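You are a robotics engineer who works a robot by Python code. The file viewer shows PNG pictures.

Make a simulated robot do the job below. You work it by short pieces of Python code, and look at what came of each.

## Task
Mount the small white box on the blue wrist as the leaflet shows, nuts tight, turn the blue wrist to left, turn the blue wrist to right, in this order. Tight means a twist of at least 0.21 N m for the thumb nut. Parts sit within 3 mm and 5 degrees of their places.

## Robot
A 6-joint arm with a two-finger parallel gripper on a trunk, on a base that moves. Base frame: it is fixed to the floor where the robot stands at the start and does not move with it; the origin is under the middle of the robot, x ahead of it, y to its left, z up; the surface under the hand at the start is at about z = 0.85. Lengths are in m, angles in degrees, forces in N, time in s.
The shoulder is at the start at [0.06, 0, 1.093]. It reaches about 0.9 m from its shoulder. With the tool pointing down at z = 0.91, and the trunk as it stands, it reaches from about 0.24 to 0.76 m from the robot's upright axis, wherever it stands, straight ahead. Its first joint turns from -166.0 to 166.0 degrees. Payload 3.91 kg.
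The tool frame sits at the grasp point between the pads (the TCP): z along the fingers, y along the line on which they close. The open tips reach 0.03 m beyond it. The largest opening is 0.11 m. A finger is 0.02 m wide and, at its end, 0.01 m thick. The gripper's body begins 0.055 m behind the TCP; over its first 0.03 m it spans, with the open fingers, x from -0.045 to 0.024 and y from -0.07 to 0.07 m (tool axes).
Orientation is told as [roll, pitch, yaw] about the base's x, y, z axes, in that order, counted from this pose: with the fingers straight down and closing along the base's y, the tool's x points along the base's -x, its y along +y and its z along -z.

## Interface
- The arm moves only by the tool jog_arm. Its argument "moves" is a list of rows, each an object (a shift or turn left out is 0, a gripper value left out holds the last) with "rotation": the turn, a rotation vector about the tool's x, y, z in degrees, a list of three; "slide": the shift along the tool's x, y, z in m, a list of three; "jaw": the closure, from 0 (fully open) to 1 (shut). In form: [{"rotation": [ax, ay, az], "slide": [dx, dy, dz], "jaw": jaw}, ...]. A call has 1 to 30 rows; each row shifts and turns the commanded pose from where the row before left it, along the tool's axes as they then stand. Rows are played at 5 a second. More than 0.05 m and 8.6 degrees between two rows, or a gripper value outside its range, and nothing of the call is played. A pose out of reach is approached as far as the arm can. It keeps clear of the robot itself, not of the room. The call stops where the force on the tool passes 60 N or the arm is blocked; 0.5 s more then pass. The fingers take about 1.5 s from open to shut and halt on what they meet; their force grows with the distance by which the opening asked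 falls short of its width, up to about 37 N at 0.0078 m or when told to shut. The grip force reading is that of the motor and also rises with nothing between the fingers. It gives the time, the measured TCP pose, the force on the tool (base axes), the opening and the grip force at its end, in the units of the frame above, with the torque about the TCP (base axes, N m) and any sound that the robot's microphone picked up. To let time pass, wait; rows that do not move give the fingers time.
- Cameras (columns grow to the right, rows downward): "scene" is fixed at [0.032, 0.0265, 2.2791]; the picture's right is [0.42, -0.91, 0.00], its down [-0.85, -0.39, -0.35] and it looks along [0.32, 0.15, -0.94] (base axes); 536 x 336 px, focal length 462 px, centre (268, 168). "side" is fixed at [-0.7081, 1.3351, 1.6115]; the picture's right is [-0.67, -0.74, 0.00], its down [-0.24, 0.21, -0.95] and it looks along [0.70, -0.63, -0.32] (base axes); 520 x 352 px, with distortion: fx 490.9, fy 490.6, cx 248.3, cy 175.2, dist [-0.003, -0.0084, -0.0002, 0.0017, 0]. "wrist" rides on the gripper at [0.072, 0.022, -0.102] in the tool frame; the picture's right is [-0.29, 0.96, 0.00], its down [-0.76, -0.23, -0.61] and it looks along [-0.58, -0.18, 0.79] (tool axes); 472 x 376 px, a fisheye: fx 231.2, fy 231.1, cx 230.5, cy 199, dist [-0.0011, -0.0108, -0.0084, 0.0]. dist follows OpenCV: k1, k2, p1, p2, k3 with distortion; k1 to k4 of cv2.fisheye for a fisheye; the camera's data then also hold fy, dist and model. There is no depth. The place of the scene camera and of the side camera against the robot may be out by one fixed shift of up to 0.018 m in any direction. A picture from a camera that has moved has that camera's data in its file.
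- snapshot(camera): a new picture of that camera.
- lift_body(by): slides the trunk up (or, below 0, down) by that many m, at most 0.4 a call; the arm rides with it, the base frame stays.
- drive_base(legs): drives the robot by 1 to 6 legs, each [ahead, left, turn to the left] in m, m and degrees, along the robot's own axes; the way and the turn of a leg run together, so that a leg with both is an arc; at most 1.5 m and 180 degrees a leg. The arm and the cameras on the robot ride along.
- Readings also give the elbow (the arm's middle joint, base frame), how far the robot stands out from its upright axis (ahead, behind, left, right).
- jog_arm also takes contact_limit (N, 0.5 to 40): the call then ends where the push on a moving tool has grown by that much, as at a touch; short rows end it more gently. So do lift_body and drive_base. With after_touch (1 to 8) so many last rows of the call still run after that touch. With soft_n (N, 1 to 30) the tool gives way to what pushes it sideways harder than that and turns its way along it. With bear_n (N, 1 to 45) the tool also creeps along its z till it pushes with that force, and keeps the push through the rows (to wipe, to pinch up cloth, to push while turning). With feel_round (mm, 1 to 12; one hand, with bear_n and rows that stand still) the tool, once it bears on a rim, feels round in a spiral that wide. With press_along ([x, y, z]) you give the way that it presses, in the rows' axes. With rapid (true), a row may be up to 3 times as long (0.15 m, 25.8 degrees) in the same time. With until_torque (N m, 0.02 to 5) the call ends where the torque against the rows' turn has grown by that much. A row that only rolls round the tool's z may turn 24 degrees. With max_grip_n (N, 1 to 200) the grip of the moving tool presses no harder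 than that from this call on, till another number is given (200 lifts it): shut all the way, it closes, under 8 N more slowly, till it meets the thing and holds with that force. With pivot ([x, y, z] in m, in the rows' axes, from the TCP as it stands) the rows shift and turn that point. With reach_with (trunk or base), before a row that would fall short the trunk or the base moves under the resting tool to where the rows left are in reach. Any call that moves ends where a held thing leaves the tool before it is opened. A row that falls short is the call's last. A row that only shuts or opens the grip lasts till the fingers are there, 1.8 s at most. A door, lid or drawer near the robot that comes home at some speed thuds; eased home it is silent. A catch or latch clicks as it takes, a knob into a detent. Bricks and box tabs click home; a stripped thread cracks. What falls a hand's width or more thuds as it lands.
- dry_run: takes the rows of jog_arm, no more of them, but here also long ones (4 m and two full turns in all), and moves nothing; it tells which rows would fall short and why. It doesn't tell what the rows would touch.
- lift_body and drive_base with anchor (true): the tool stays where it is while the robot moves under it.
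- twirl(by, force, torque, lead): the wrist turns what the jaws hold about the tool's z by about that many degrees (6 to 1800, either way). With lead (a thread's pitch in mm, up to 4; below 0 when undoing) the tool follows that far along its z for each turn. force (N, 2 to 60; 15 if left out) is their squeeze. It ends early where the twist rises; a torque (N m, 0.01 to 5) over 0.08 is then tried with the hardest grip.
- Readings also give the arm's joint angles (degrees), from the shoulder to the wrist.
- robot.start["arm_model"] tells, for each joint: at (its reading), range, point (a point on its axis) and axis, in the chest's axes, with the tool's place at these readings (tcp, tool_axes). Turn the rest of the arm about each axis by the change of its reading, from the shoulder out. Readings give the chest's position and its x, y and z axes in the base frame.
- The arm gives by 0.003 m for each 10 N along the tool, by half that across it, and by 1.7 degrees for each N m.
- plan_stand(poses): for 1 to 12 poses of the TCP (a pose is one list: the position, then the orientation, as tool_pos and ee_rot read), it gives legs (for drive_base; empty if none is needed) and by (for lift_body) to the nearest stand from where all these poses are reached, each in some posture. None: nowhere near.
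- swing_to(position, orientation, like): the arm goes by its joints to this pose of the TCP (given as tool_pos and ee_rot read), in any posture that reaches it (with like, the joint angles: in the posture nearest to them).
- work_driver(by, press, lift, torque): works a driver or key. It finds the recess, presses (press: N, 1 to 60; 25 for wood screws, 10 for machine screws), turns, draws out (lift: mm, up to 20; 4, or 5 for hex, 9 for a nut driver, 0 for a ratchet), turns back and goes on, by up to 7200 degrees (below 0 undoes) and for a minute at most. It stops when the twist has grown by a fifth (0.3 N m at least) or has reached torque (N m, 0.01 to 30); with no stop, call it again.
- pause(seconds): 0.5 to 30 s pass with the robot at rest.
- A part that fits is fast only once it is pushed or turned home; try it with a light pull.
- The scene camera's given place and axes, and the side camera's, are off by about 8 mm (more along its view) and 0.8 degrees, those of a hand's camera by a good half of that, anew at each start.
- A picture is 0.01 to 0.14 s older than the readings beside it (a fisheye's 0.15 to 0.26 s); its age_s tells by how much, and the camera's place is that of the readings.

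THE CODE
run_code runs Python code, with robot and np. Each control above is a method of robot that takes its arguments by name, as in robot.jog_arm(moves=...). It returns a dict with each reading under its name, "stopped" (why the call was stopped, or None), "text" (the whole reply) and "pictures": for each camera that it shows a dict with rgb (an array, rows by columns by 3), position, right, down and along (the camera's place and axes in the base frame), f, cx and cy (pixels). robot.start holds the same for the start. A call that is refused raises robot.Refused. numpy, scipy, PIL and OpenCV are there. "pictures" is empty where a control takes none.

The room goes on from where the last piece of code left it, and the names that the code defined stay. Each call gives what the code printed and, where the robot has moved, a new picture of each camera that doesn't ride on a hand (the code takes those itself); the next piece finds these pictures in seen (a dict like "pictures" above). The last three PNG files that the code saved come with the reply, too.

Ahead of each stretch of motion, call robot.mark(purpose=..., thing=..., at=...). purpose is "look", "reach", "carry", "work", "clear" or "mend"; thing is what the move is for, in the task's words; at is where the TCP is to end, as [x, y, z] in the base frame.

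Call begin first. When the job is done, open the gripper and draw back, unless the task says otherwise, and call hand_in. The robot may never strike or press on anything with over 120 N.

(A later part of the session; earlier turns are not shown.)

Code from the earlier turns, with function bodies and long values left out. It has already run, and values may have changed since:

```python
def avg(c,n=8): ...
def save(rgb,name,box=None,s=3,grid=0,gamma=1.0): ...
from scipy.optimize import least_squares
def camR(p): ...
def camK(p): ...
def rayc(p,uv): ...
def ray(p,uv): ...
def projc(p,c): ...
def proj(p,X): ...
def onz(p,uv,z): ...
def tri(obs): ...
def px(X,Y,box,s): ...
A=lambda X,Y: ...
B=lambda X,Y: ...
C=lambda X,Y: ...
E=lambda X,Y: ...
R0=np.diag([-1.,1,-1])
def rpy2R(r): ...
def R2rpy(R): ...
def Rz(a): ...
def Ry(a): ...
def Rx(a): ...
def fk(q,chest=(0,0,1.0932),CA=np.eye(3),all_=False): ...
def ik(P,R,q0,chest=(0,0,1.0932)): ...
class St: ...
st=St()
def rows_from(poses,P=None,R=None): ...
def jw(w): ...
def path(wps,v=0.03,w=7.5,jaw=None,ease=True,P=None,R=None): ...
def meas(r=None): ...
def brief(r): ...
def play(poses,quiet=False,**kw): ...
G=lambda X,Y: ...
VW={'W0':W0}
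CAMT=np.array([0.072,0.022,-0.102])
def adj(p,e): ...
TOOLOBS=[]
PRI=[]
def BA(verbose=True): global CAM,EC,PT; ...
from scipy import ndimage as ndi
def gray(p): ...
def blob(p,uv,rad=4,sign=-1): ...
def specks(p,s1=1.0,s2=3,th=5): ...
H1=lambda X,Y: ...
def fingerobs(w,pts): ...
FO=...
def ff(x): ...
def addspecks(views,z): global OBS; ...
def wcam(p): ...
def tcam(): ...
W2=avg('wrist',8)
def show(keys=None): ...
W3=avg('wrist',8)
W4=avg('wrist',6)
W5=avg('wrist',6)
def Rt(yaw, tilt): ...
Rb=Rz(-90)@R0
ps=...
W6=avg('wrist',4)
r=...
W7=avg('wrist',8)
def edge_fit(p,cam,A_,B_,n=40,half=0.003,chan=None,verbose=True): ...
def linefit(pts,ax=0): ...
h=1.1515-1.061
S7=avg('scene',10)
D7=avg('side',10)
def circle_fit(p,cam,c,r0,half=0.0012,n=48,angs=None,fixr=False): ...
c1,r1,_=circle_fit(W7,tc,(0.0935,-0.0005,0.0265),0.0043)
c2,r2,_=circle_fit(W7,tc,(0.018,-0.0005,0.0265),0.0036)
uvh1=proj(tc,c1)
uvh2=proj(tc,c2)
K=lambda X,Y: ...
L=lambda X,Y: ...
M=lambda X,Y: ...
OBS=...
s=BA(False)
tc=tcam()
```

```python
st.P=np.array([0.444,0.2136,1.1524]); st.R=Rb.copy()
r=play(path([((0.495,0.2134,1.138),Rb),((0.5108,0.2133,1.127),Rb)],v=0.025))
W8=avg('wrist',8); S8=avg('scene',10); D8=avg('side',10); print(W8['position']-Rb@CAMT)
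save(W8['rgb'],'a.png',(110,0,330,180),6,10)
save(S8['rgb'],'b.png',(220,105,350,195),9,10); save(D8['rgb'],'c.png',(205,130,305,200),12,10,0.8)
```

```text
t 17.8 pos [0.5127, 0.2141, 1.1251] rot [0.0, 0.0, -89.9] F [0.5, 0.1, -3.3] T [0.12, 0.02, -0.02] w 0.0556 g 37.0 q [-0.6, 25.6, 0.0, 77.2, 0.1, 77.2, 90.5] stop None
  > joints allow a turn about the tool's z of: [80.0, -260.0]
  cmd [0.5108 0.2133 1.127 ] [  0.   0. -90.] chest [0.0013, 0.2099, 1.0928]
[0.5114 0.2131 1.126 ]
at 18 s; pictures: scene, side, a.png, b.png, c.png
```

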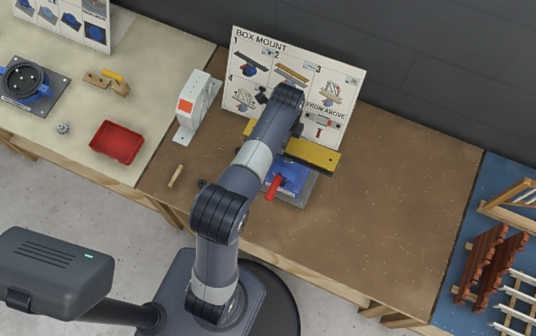

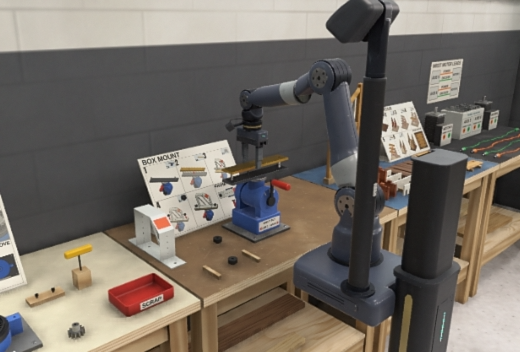

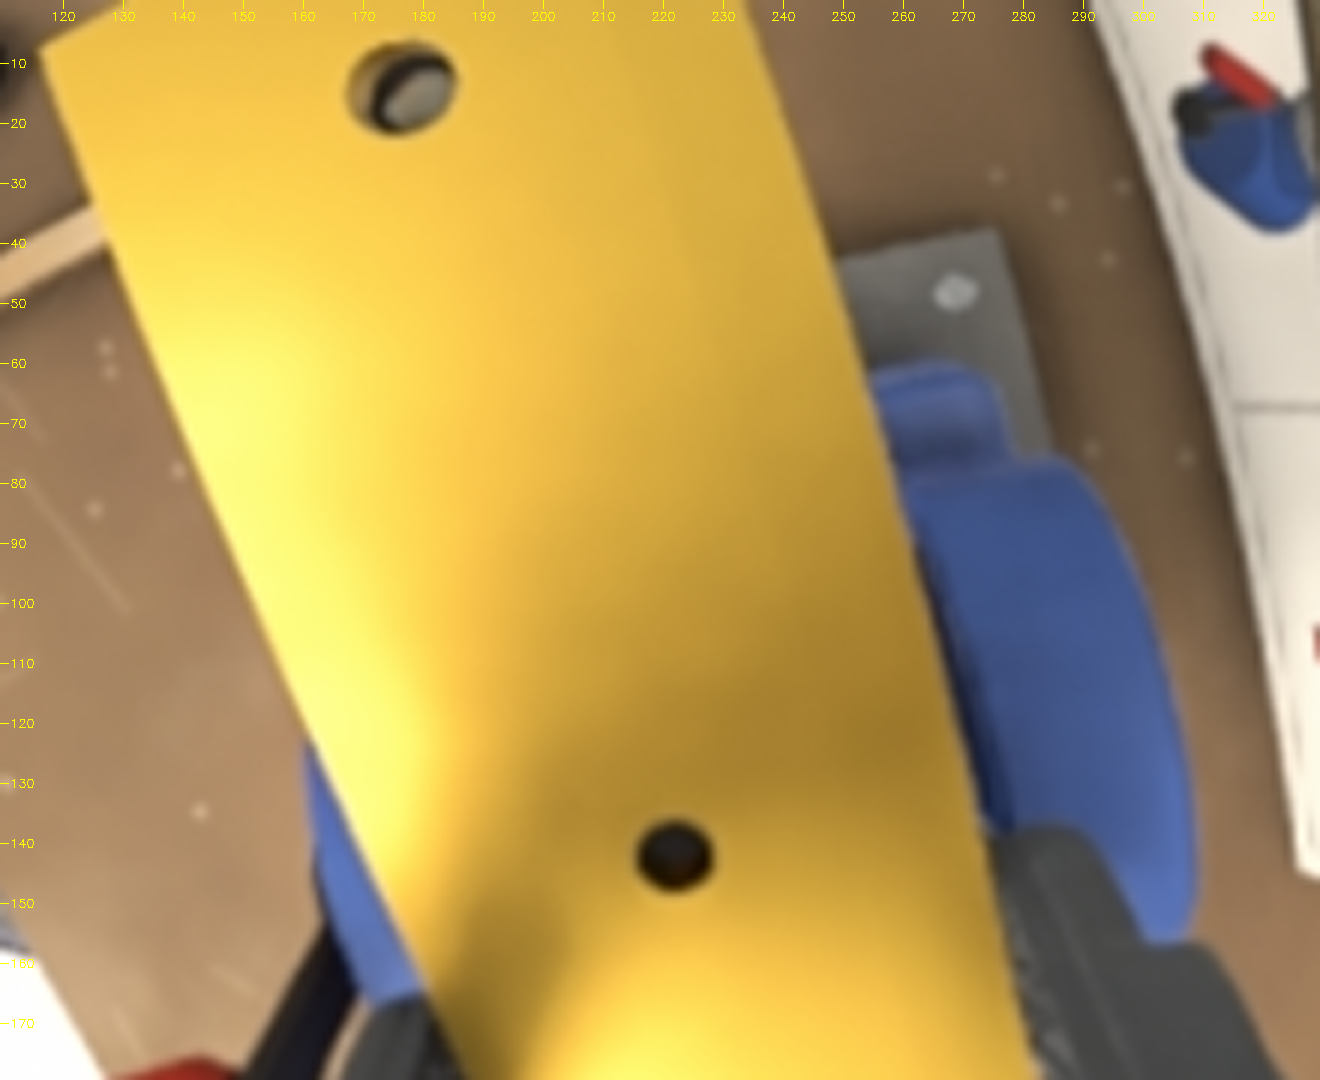

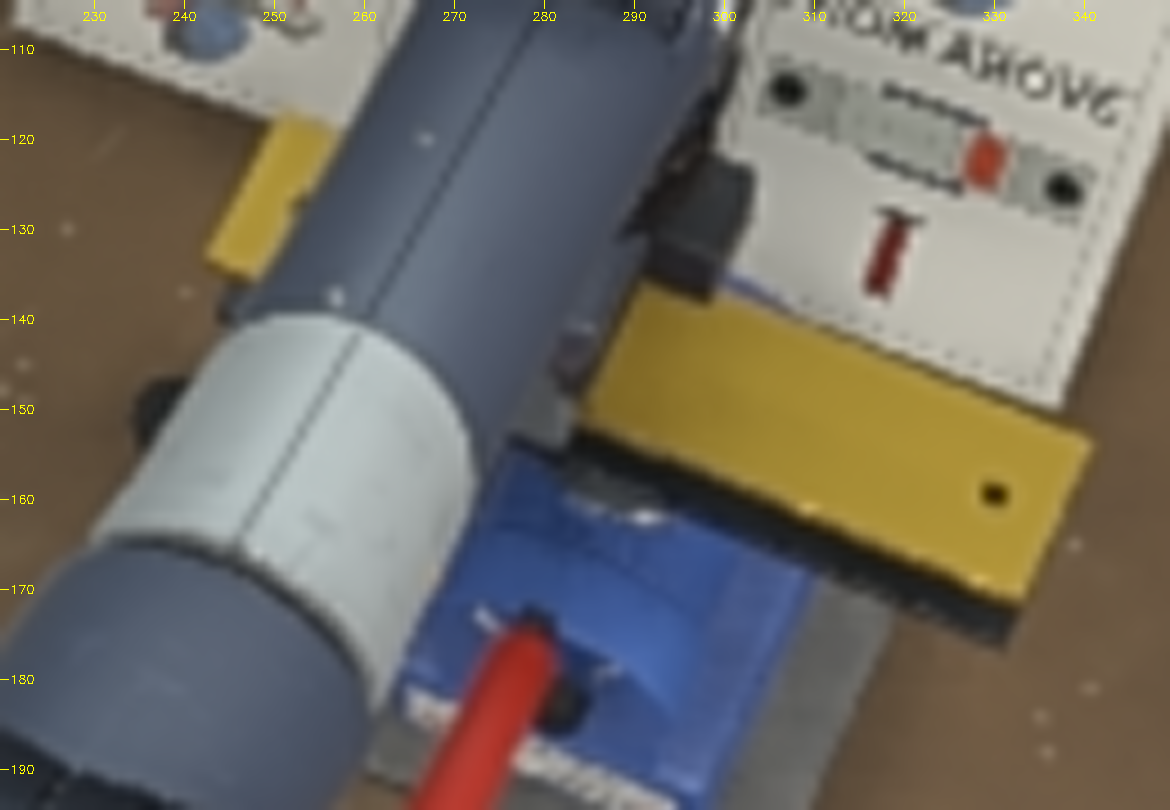

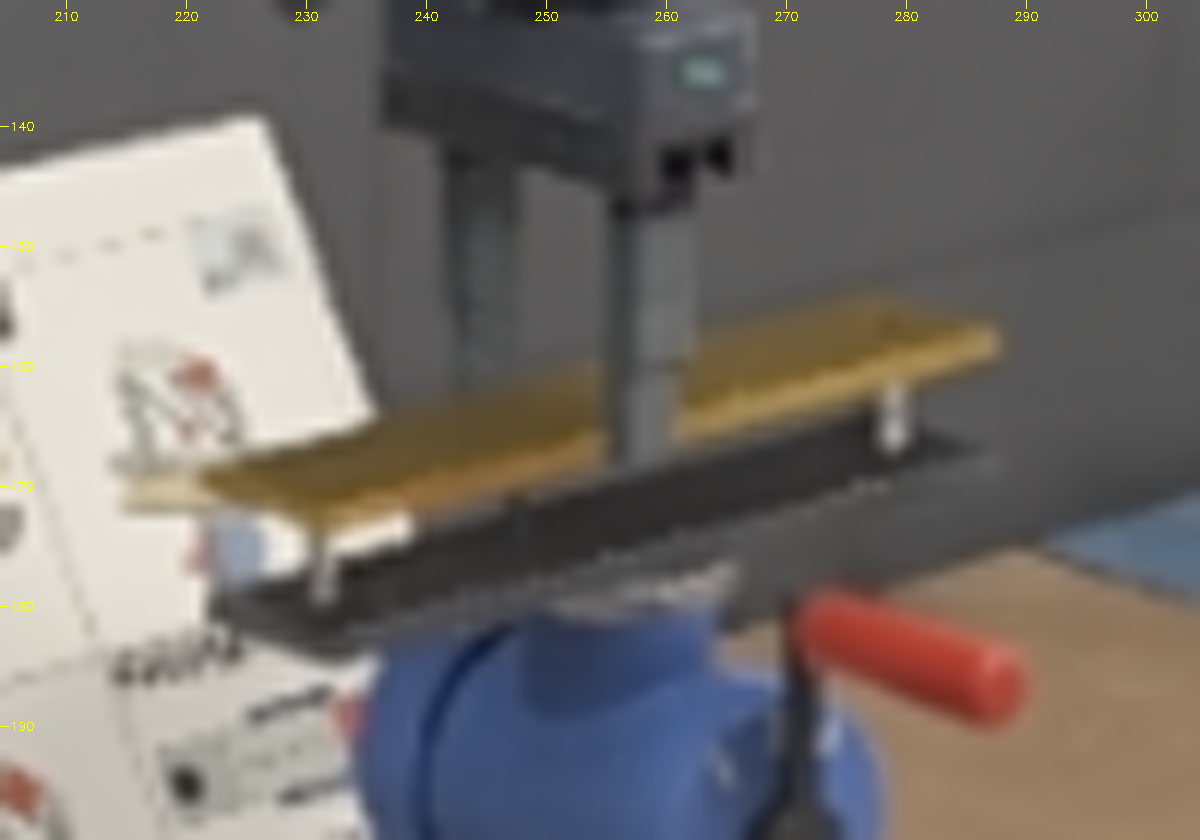

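```python
r=play([((0.5108,0.2133,z),Rb) for z in (1.124,1.121,1.118,1.114,1.110,1.106,1.102,1.099,1.097,1.0955,1.094)],contact_limit=6)
W9=avg('wrist',8); D9=avg('side',6)
save(W9['rgb'],'a.png',(110,0,330,180),5,10); save(D9['rgb'],'c.png',(205,130,305,200),10,10,0.8); print(W9['position']-Rb@CAMT)
```

```text
t 20.8 pos [0.5129, 0.2139, 1.0955] rot [0.0, 0.1, -89.9] F [-0.3, -0.6, -1.3] T [0.1, -0.08, 0.01] w 0.0556 g 36.2 q [-0.6, 27.2, 0.0, 80.3, 0.2, 72.5, 90.4] stop stopped in row 11: the force on the tool changed by as much as was asked; the commanded pose now lies on the row's line, as far along as the tool got
  > joints allow a turn about the tool's z of: [80.0, -260.0]
  > stopped in row 11: the force on the tool changed by as much as was asked; the commanded pose now lies on the row's line, as far along as the tool got
  cmd [0.5129 0.2139 1.0955] [  0.    0.1 -89.9] chest [0.0013, 0.2099, 1.0928]
[0.5117 0.2141 1.0957]
at 21 s; pictures: scene, side, a.png, c.png
```

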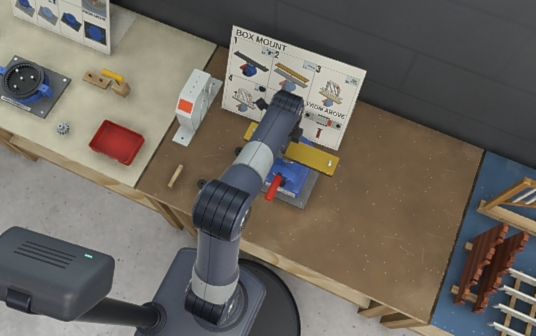

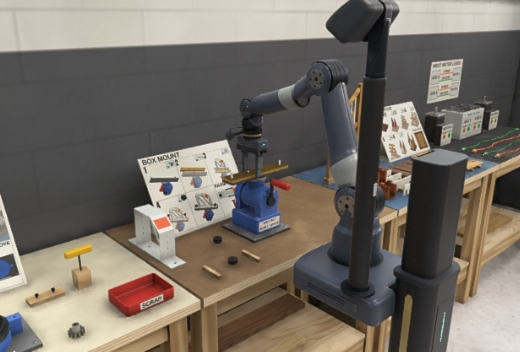

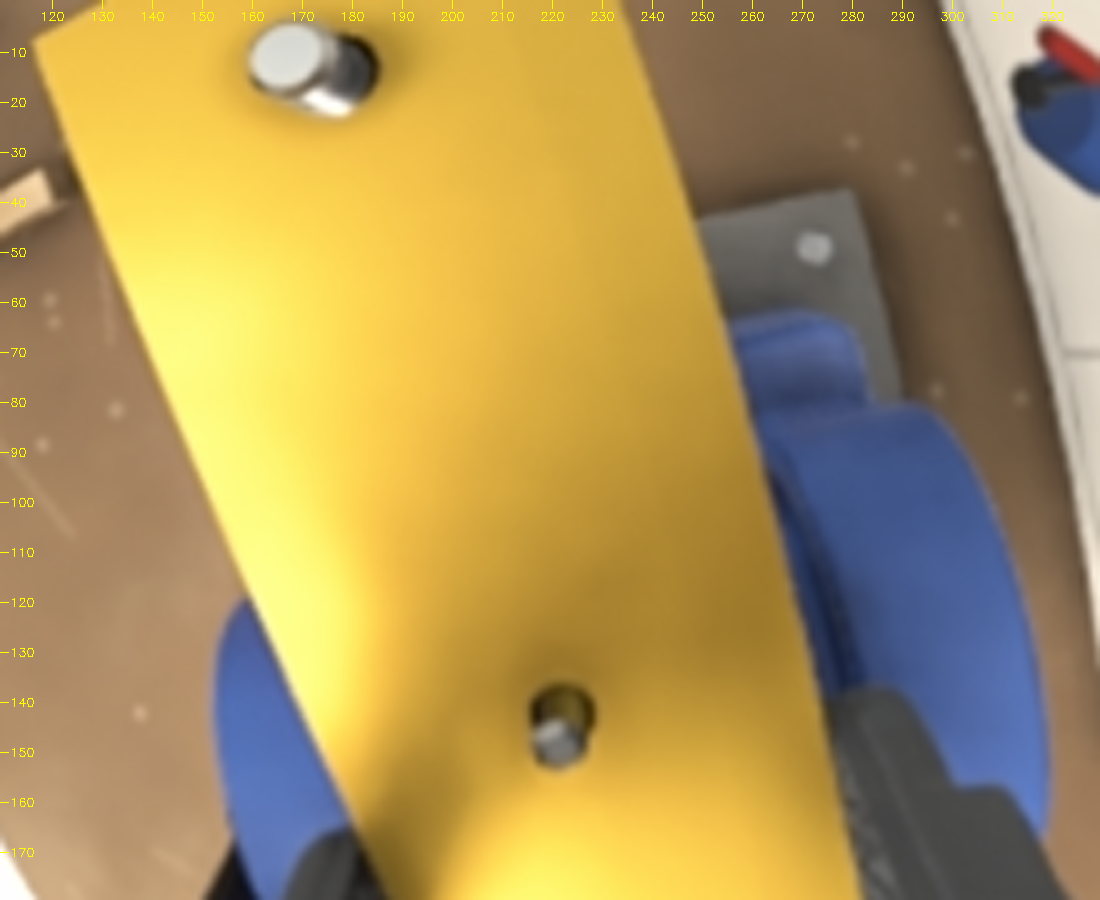

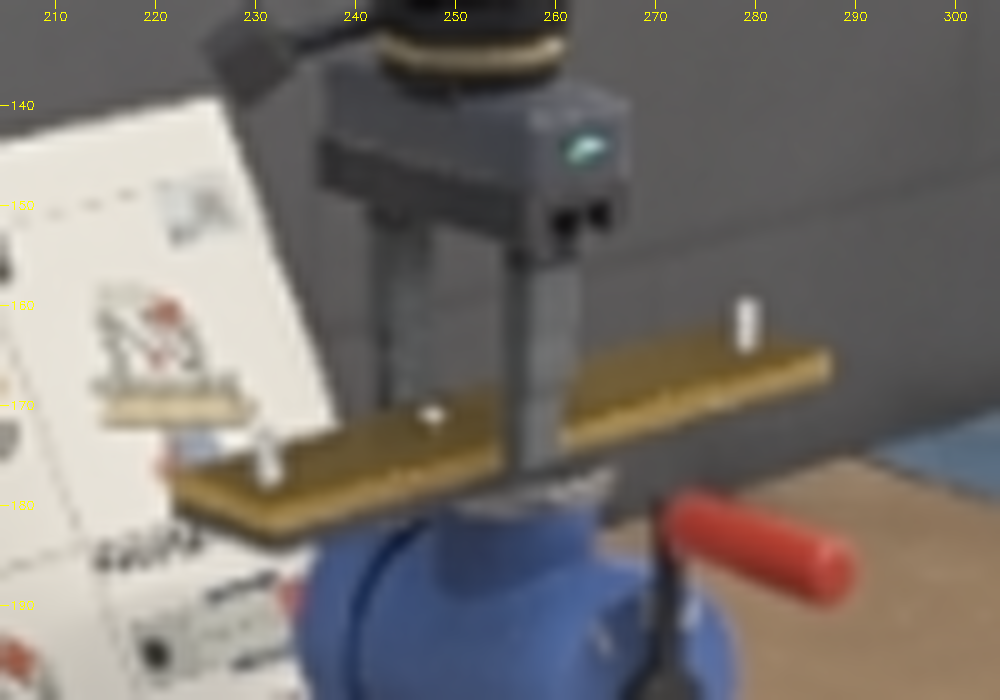

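```python
st.P=np.array([0.5115,0.2137,1.0957]); st.R=Rb.copy()
robot.mark(purpose='clear',thing='brass strip (leaflet step 2)',at=[0.511,0.214,1.15])
r=play([(st.P,Rb,jw(0.082))]+[((0.5115,0.2137,1.108),Rb,jw(0.082)),((0.5115,0.2137,1.13),Rb,jw(0.082)),((0.5115,0.22,1.15),Rb,jw(0.082))])
W10=avg('wrist',6)
robot.mark(purpose='reach',thing='small white box',at=[0.598,0.568,1.0])
r=play(path([((0.53,0.36,1.16),Rz(-55)@R0),((0.575,0.54,1.12),Rz(-8)@R0),((0.588,0.568,1.065),R0)],v=0.035,w=7))
W11=avg('wrist',8); S11=avg('scene',10); D11=avg('side',8)
save(W11['rgb'],'a.png',None,2.8,20); save(W10['rgb'],'b.png',None,2.8,20); save(S11['rgb'],'c.png',(220,105,350,205),8,10)
```

```text
t 23.2 pos [0.5114, 0.2206, 1.15] rot [-0.1, 0.1, -89.9] F [0.3, -0.2, -0.2] T [0.0, -0.02, 0.01] w 0.0815 g 0.0 q [-1.4, 24.5, 0.0, 74.4, 0.1, 81.1, 91.3] stop None
  > joints allow a turn about the tool's z of: [80.0, -260.0]
  cmd [0.5115 0.22   1.15  ] [  0.   0. -90.] chest [0.0012, 0.21, 1.0928]
t 26.9 pos [0.5894, 0.5695, 1.0636] rot [0.0, 0.0, 0.2] F [0.5, 0.4, 0.3] T [-0.05, 0.04, -0.02] w 0.0815 g 0.0 q [-34.3, 60.3, 0.0, 29.4, -0.1, 90.2, 34.2] stop None
  > joints allow a turn about the tool's z of: [130.0, -200.0]
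  cmd [0.588 0.568 1.065] [0. 0. 0.] chest [0.0009, 0.211, 1.0927]
at 27 s; pictures: scene, side, a.png, b.png, c.png
```

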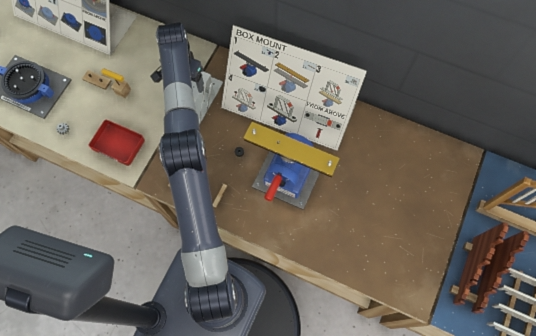

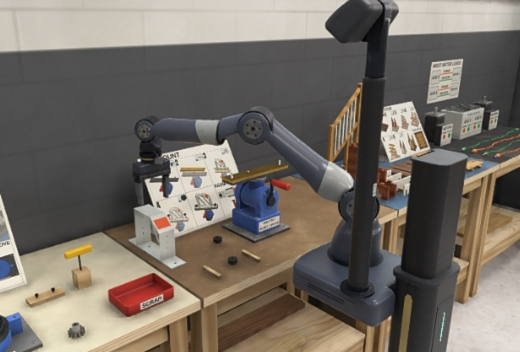

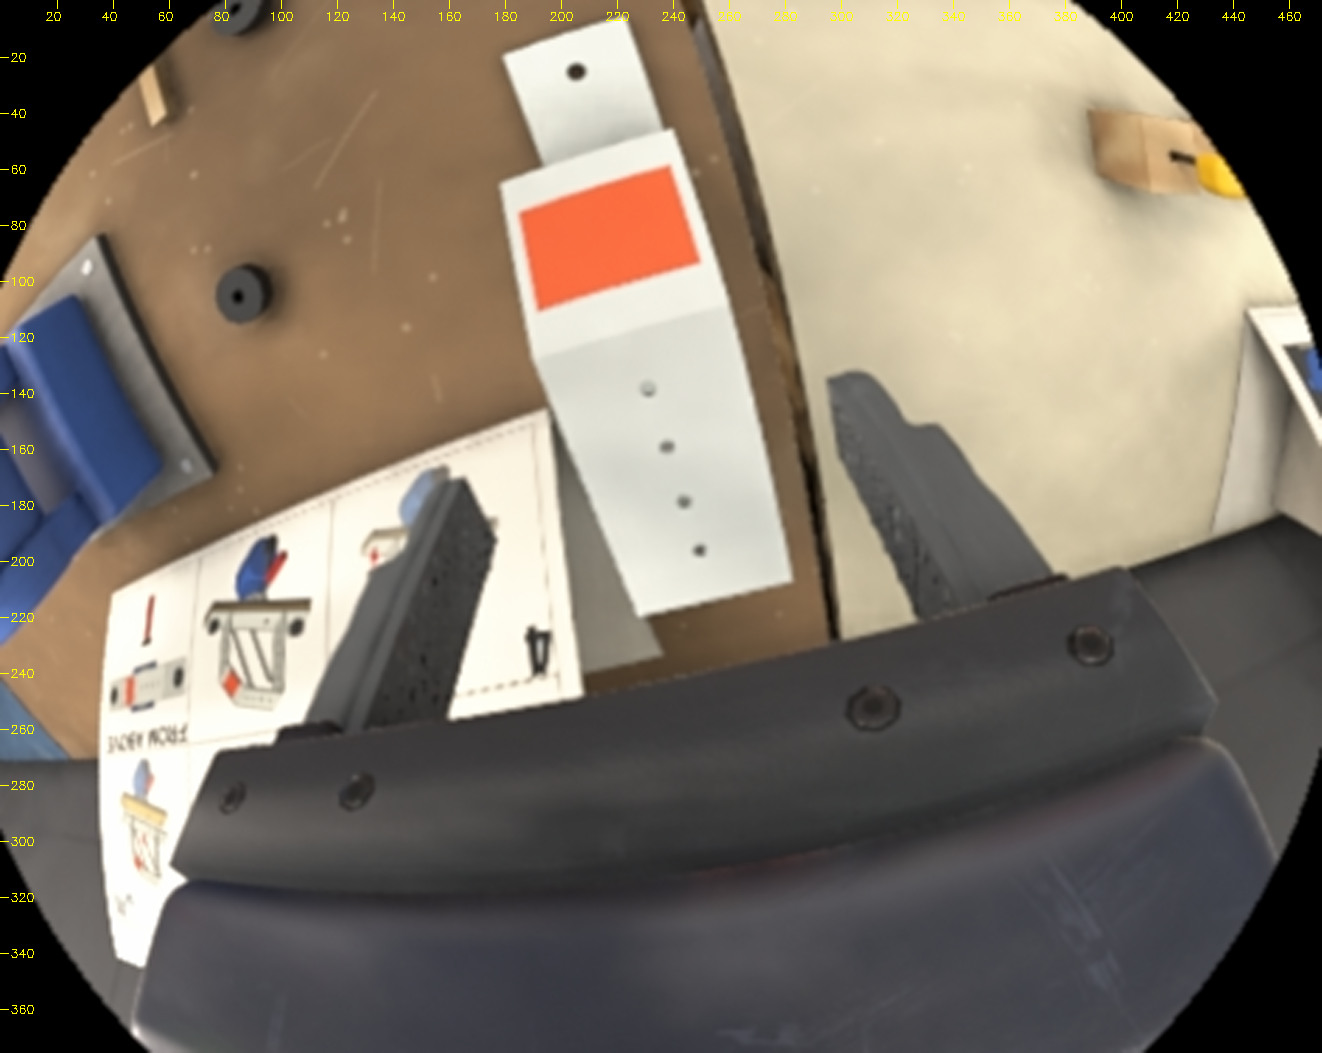

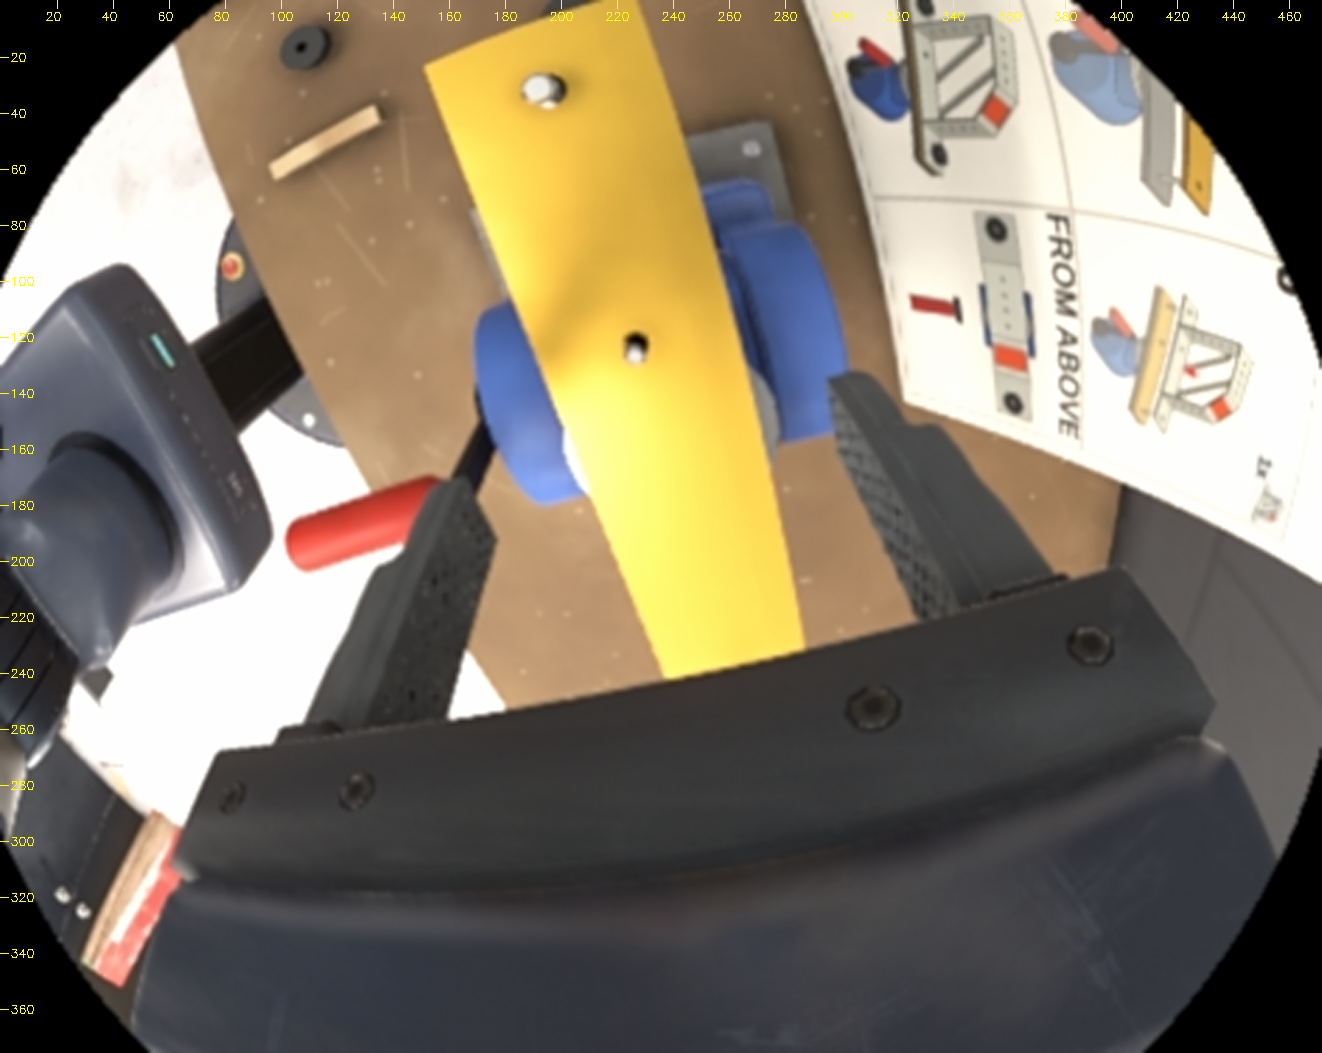

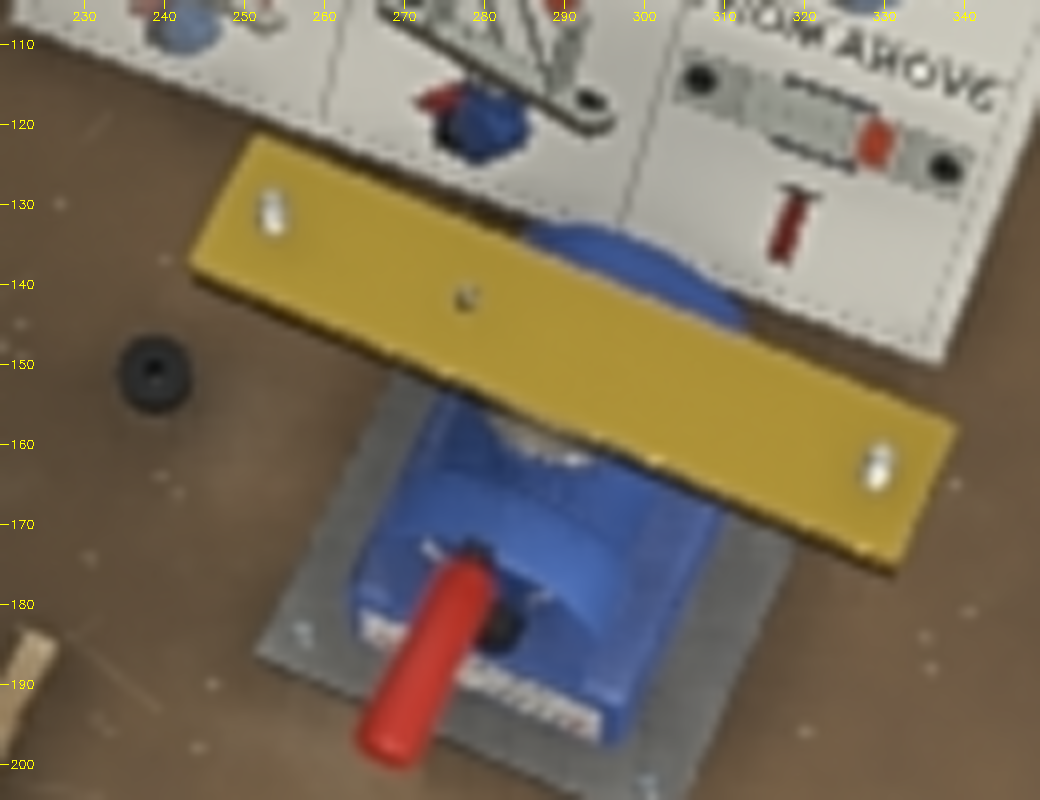

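```python
Q=lambda X,Y:px(X,Y,(0,0),2.8)
VW['W9']=W9;VW['W10']=W10;VW['W11']=W11
OBS+=[('W9','studLtop',px(286,55,(110,0),5),.4),('W9','pintop',px(559,745,(110,0),5),.5),
('W10','studLtop',Q(540,88),.4),('W10','pintop',Q(636,355),.4),('W10','nutB',blob(W10,Q(301,47),3),.3),
('W11','boxhN',blob(W11,Q(576,71),5),.3),('W11','boxNR',Q(502,55),.5),('W11','shR',Q(499,184),.5),('W11','shL',Q(673,128),.5),('W11','topFR',Q(638,617),.5),('W11','topFL',Q(793,580),.5),('W11','topNL',Q(729,305),.7),('W11','nutA',blob(W11,Q(238,296),3),.3),('W11','scrL',Q(87,267),.6)]
addspecks(['S','W0','W1','W2'],0.850)
s=BA(False); show(); print(s.x[18:60].reshape(-1,6)); tc=tcam(); print(tc['position'])
c=CAM['W11']; zt=PT['topFL'][2]
print(linefit(edge_fit(W11,c,(0.575,0.596,zt),(0.665,0.596,zt))),linefit(edge_fit(W11,c,(0.60,0.539,zt),(0.665,0.539,zt))))
print(circle_fit(W11,c,PT['boxhN'],0.004,half=0.002)); print(circle_fit(W11,c,PT['nutA'],0.014,half=0.003)); print(circle_fit(W9,CAM['W9'],PT['studLtop'],0.003,half=0.0008))
```

```text
25 specks
[[ 0.0001  0.0019  0.0121 -0.007  -0.0095  0.0036]
 [ 0.0031  0.0042  0.0142  0.0069  0.0014 -0.0046]
 [-0.002   0.0028  0.0076  0.0031  0.0076 -0.0024]] table 0.8499213385450568
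studLbase [0.51   0.3061 1.0667] S:0.4 D:0.4 W0:0.3 W7:0.1
studLtop [0.5109 0.3059 1.0927] S:0.4 D:0.5 W0:0.5 W9:0.2 W10:0.3
studRbase [0.5105 0.076  1.0664] S:0.5 D:0.2 W1:0.2
studRtop [0.5118 0.0767 1.0929] S:0.4 D:0.4 W1:0.1
pintop [0.511 0.232 1.082] S:0.2 D:0.2 W0:0.5 W7:0.1 W9:0.1 W10:0.2
plFL [0.4838 0.3244 1.066 ] S:0.3 D:0.6 W0:0.8
plBL [0.5396 0.3253 1.0636] S:0.1 D:0.2
plFR [0.4839 0.0576 1.0667] S:0.1 D:0.3 W1:0.0
baseFL [0.4222 0.2817 0.8624] S:0.2 D:0.6 W0:0.4
baseFR [0.4216 0.1022 0.8622] S:0.4 D:0.4 W0:0.2
hend [0.3579 0.191  1.0543] S:0.4 D:0.5
nutA [0.5132 0.3709 0.8705] S:0.2 D:0.4 W11:0.1
nutB [0.3626 0.4281 0.8705] S:0.5 D:0.4 W0:0.3 W10:0.2
boxhN [0.4804 0.5675 0.8567] S:0.2 D:0.0 W0:0.6 W11:0.1
boxhM [0.6357 0.5671 0.8566] S:0.3 D:0.2
boxNL [0.4583 0.5958 0.8564] S:0.3 D:0.3
boxNR [0.4597 0.5387 0.8556] S:0.0 D:0.3 W0:0.3 W11:0.3
topFL [0.6688 0.5963 0.9926] S:0.0 D:0.4 W11:0.2
topFR [0.6692 0.5401 0.9931] S:0.1 D:0.4 W11:0.1
shL [0.5198 0.5957 0.9534] S:0.5 D:0.5 W11:0.1
shR [0.5202 0.5396 0.9534] S:0.2 D:0.3 W11:0.2
topNL [0.5699 0.5955 0.9925] S:0.3 D:0.5 W11:0.1
brNL [0.5144 0.0277 0.8569] S:0.3 D:0.5 W0:0.5 W1:0.5
brNR [ 0.5147 -0.0294  0.8573] S:0.4 D:0.2 W0:0.3 W1:0.4 W2:0.3
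h1 [ 0.5351 -0.0009  0.8572] S:0.1 W0:0.1 W1:0.1 W2:0.1
h2 [ 0.6106 -0.0009  0.8573] S:0.2 W0:0.2 W1:0.1 W2:0.2
h3 [ 0.7666 -0.0005  0.8573] S:0.2 W0:0.3 W1:0.1
scrL [0.4361 0.2665 0.8639] S:0.3 W0:0.8 W11:0.3
scrR [0.4352 0.116  0.8664] S:0.1 W0:0.1
leafBR [0.6519 0.079  0.8597] S:0.3 W0:0.5 W1:0.3
brFL [0.7852 0.027  0.8583] W1:0.1 S:0.1
brFR [ 0.7812 -0.0283  0.8629] W1:0.3 S:0.4
plBR [0.5389 0.0577 1.0659] W1:0.1 S:0.2
h1c [0.4439 0.3066 1.1315] W7:0.0 D:0.0
h2c [0.4439 0.2322 1.1316] W7:0.1 D:0.4
h3c [0.4439 0.0772 1.133 ] D:0.1 S:0.0
cNc [0.4153 0.3268 1.1296] W7:0.5 S:0.5
[[-0.      0.0003  0.0001 -0.0007 -0.0003  0.0008]
 [ 0.0003 -0.0002  0.0002  0.      0.0014  0.0003]
 [-0.0008  0.0002 -0.0001 -0.0001 -0.0006 -0.0007]
 [-0.0002 -0.0002  0.      0.0001 -0.0005 -0.0001]
 [ 0.0001  0.0002  0.0003 -0.0004  0.0001  0.0001]
 [-0.0002 -0.0004 -0.0005  0.0013 -0.0004 -0.0001]
 [-0.      0.0001 -0.0001  0.0001 -0.0001 -0.0001]]
[ 0.066   0.0181 -0.0977]
at 0.6200: 0.5960 slope 0.23 deg, mad 0.07 mm at 0.6325: 0.5399 slope 0.22 deg, mad 0.07 mm
(array([0.4805, 0.5674, 0.8567]), np.float64(0.00393707662878278), np.float64(0.0473971516339771))
(array([0.5132, 0.3715, 0.8705]), np.float64(0.015543041210794048), np.float64(0.23707598439325162))
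(array([0.5109, 0.306 , 1.0927]), np.float64(0.0029792827166755685), np.float64(0.02988483702134914))
at 27 s; pictures: none, as the robot has not moved
```

```python
def toolpose(cam):
    tc=tcam(); R=camR(cam)@camR(tc).T; return cam['position']-R@tc['position'],R
Pt,Rt_=toolpose(CAM['W11']); print(Pt,R2rpy(Rt_))
st.P=Pt.copy()
r=play(path([((0.599,0.568,1.003),R0)],v=0.025)+[((0.599,0.568,1.003),R0,None),((0.599,0.568,1.003),R0,1.0)])
W12=avg('wrist',8); save(W12['rgb'],'a.png',None,2.8,20); print(toolpose(wcam(W12)))
```

```text
[0.5867 0.5687 1.0652] [-0.2005 -0.1143  0.0351]
t 30.3 pos [0.6006, 0.5684, 1.0015] rot [0.0, 0.1, 0.1] F [0.5, 0.3, 1.0] T [0.06, -0.13, 0.02] w 0.056 g 37.3 q [-33.6, 65.0, 0.0, 31.2, 0.0, 83.8, 33.5] stop None
  > mean force: [-0.07, 0.11, 0.37]
  > joints allow a turn about the tool's z of: [130.0, -200.0]
  cmd [0.599 0.568 1.003] [0. 0. 0.] chest [0.0012, 0.2111, 1.0927]
(array([0.6009, 0.5682, 1.0011]), array([[-0.9999, -0.0013, -0.0018],
       [-0.0013,  1.    , -0.003 ],
       [ 0.0017, -0.0031, -1.0001]]))
at 30 s; pictures: scene, side, a.png
```

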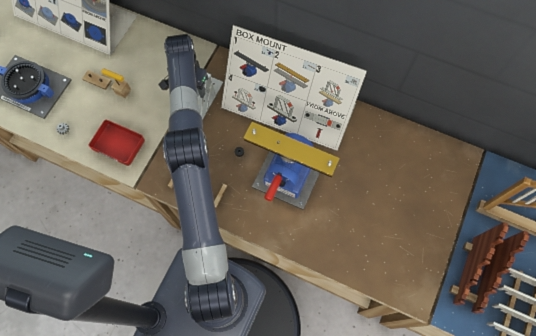

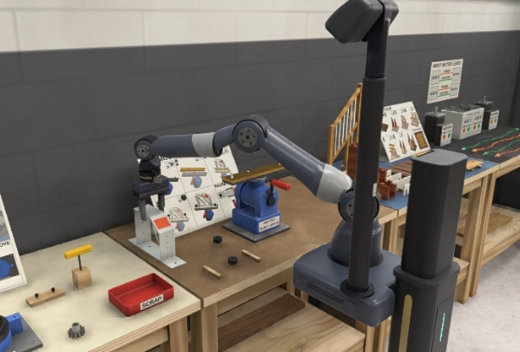

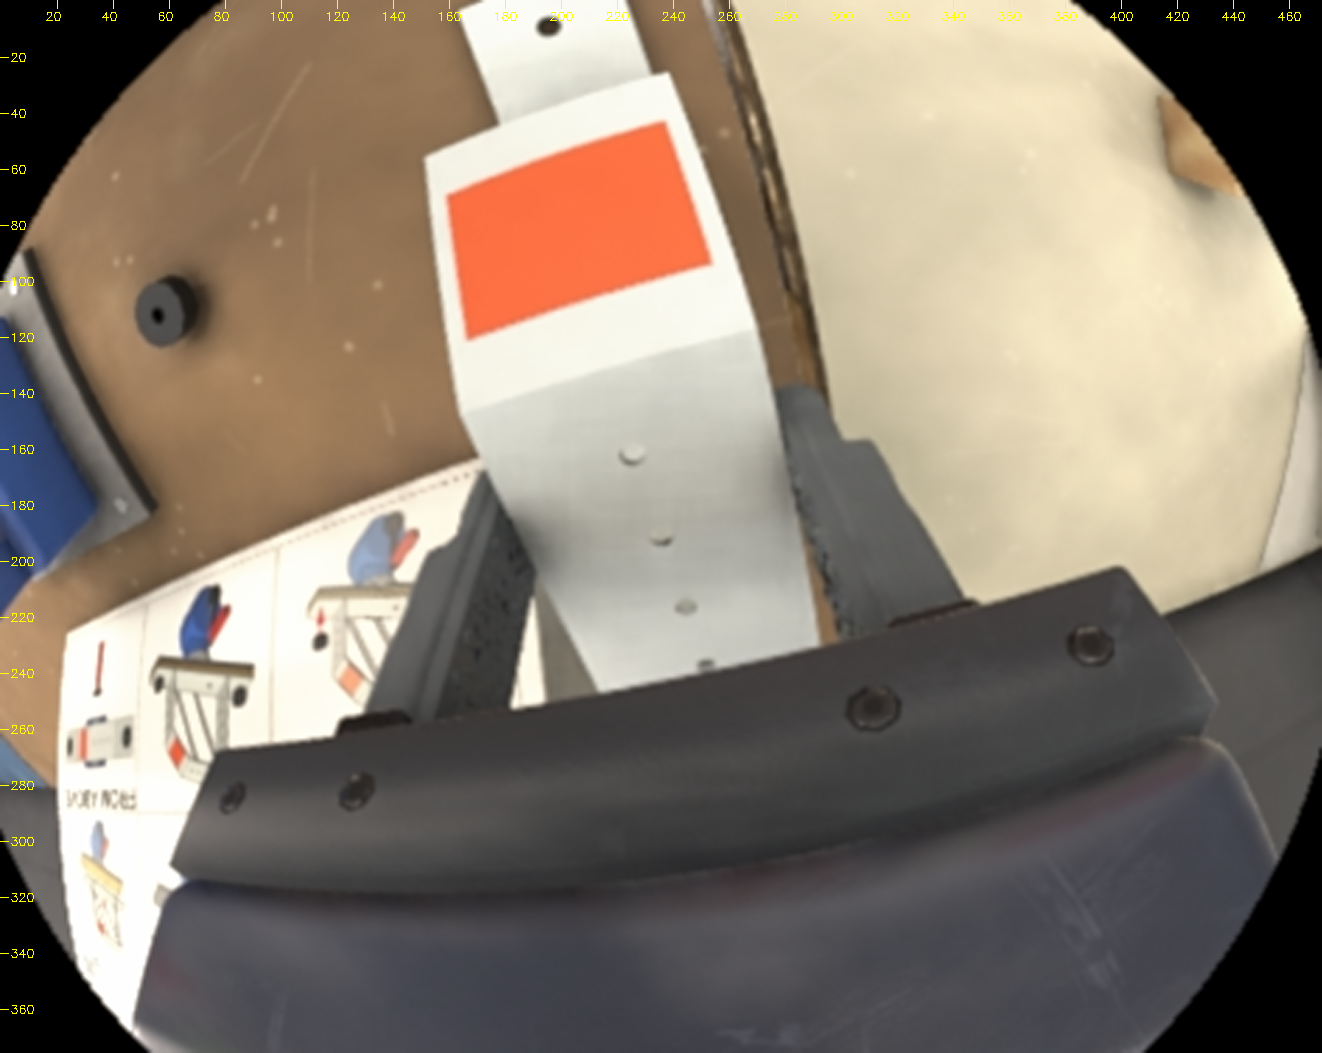

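```python
Rx90=Rz(90)@R0
robot.mark(purpose='carry',thing='small white box',at=[0.511,0.196,1.224])
ps=path([((0.59,0.57,1.06),R0),((0.55,0.562,1.16),R0),((0.495,0.50,1.275),Rz(15)@R0),((0.465,0.33,1.29),Rz(60)@R0),((0.462,0.196,1.268),Rx90)],v=0.033,w=6.5)
print(len(ps)); print(robot.dry_run(moves=rows_from(ps))['text'])
r=play(ps)
W13=avg('wrist',8); S13=avg('scene',10); D13=avg('side',10)
save(W13['rgb'],'a.png',None,2.8,20); save(S13['rgb'],'b.png',(220,105,350,205),8,10); save(D13['rgb'],'c.png',(205,90,315,200),10,10,0.8)
```

```text
23
every row is in reach
t 35.4 pos [0.4633, 0.1951, 1.2673] rot [-0.1, -0.2, 90.0] F [0.3, 0.3, -5.9] T [-0.01, -0.01, 0.0] w 0.056 g 37.0 q [2.2, 15.0, 0.0, 66.3, 0.2, 98.5, -92.2] stop None
  > joints allow a turn about the tool's z of: [260.0, -80.0]
  cmd [0.462 0.196 1.268] [ 0.  0. 90.] chest [0.0009, 0.2088, 1.0923]
at 35 s; pictures: scene, side, a.png, b.png, c.png
```

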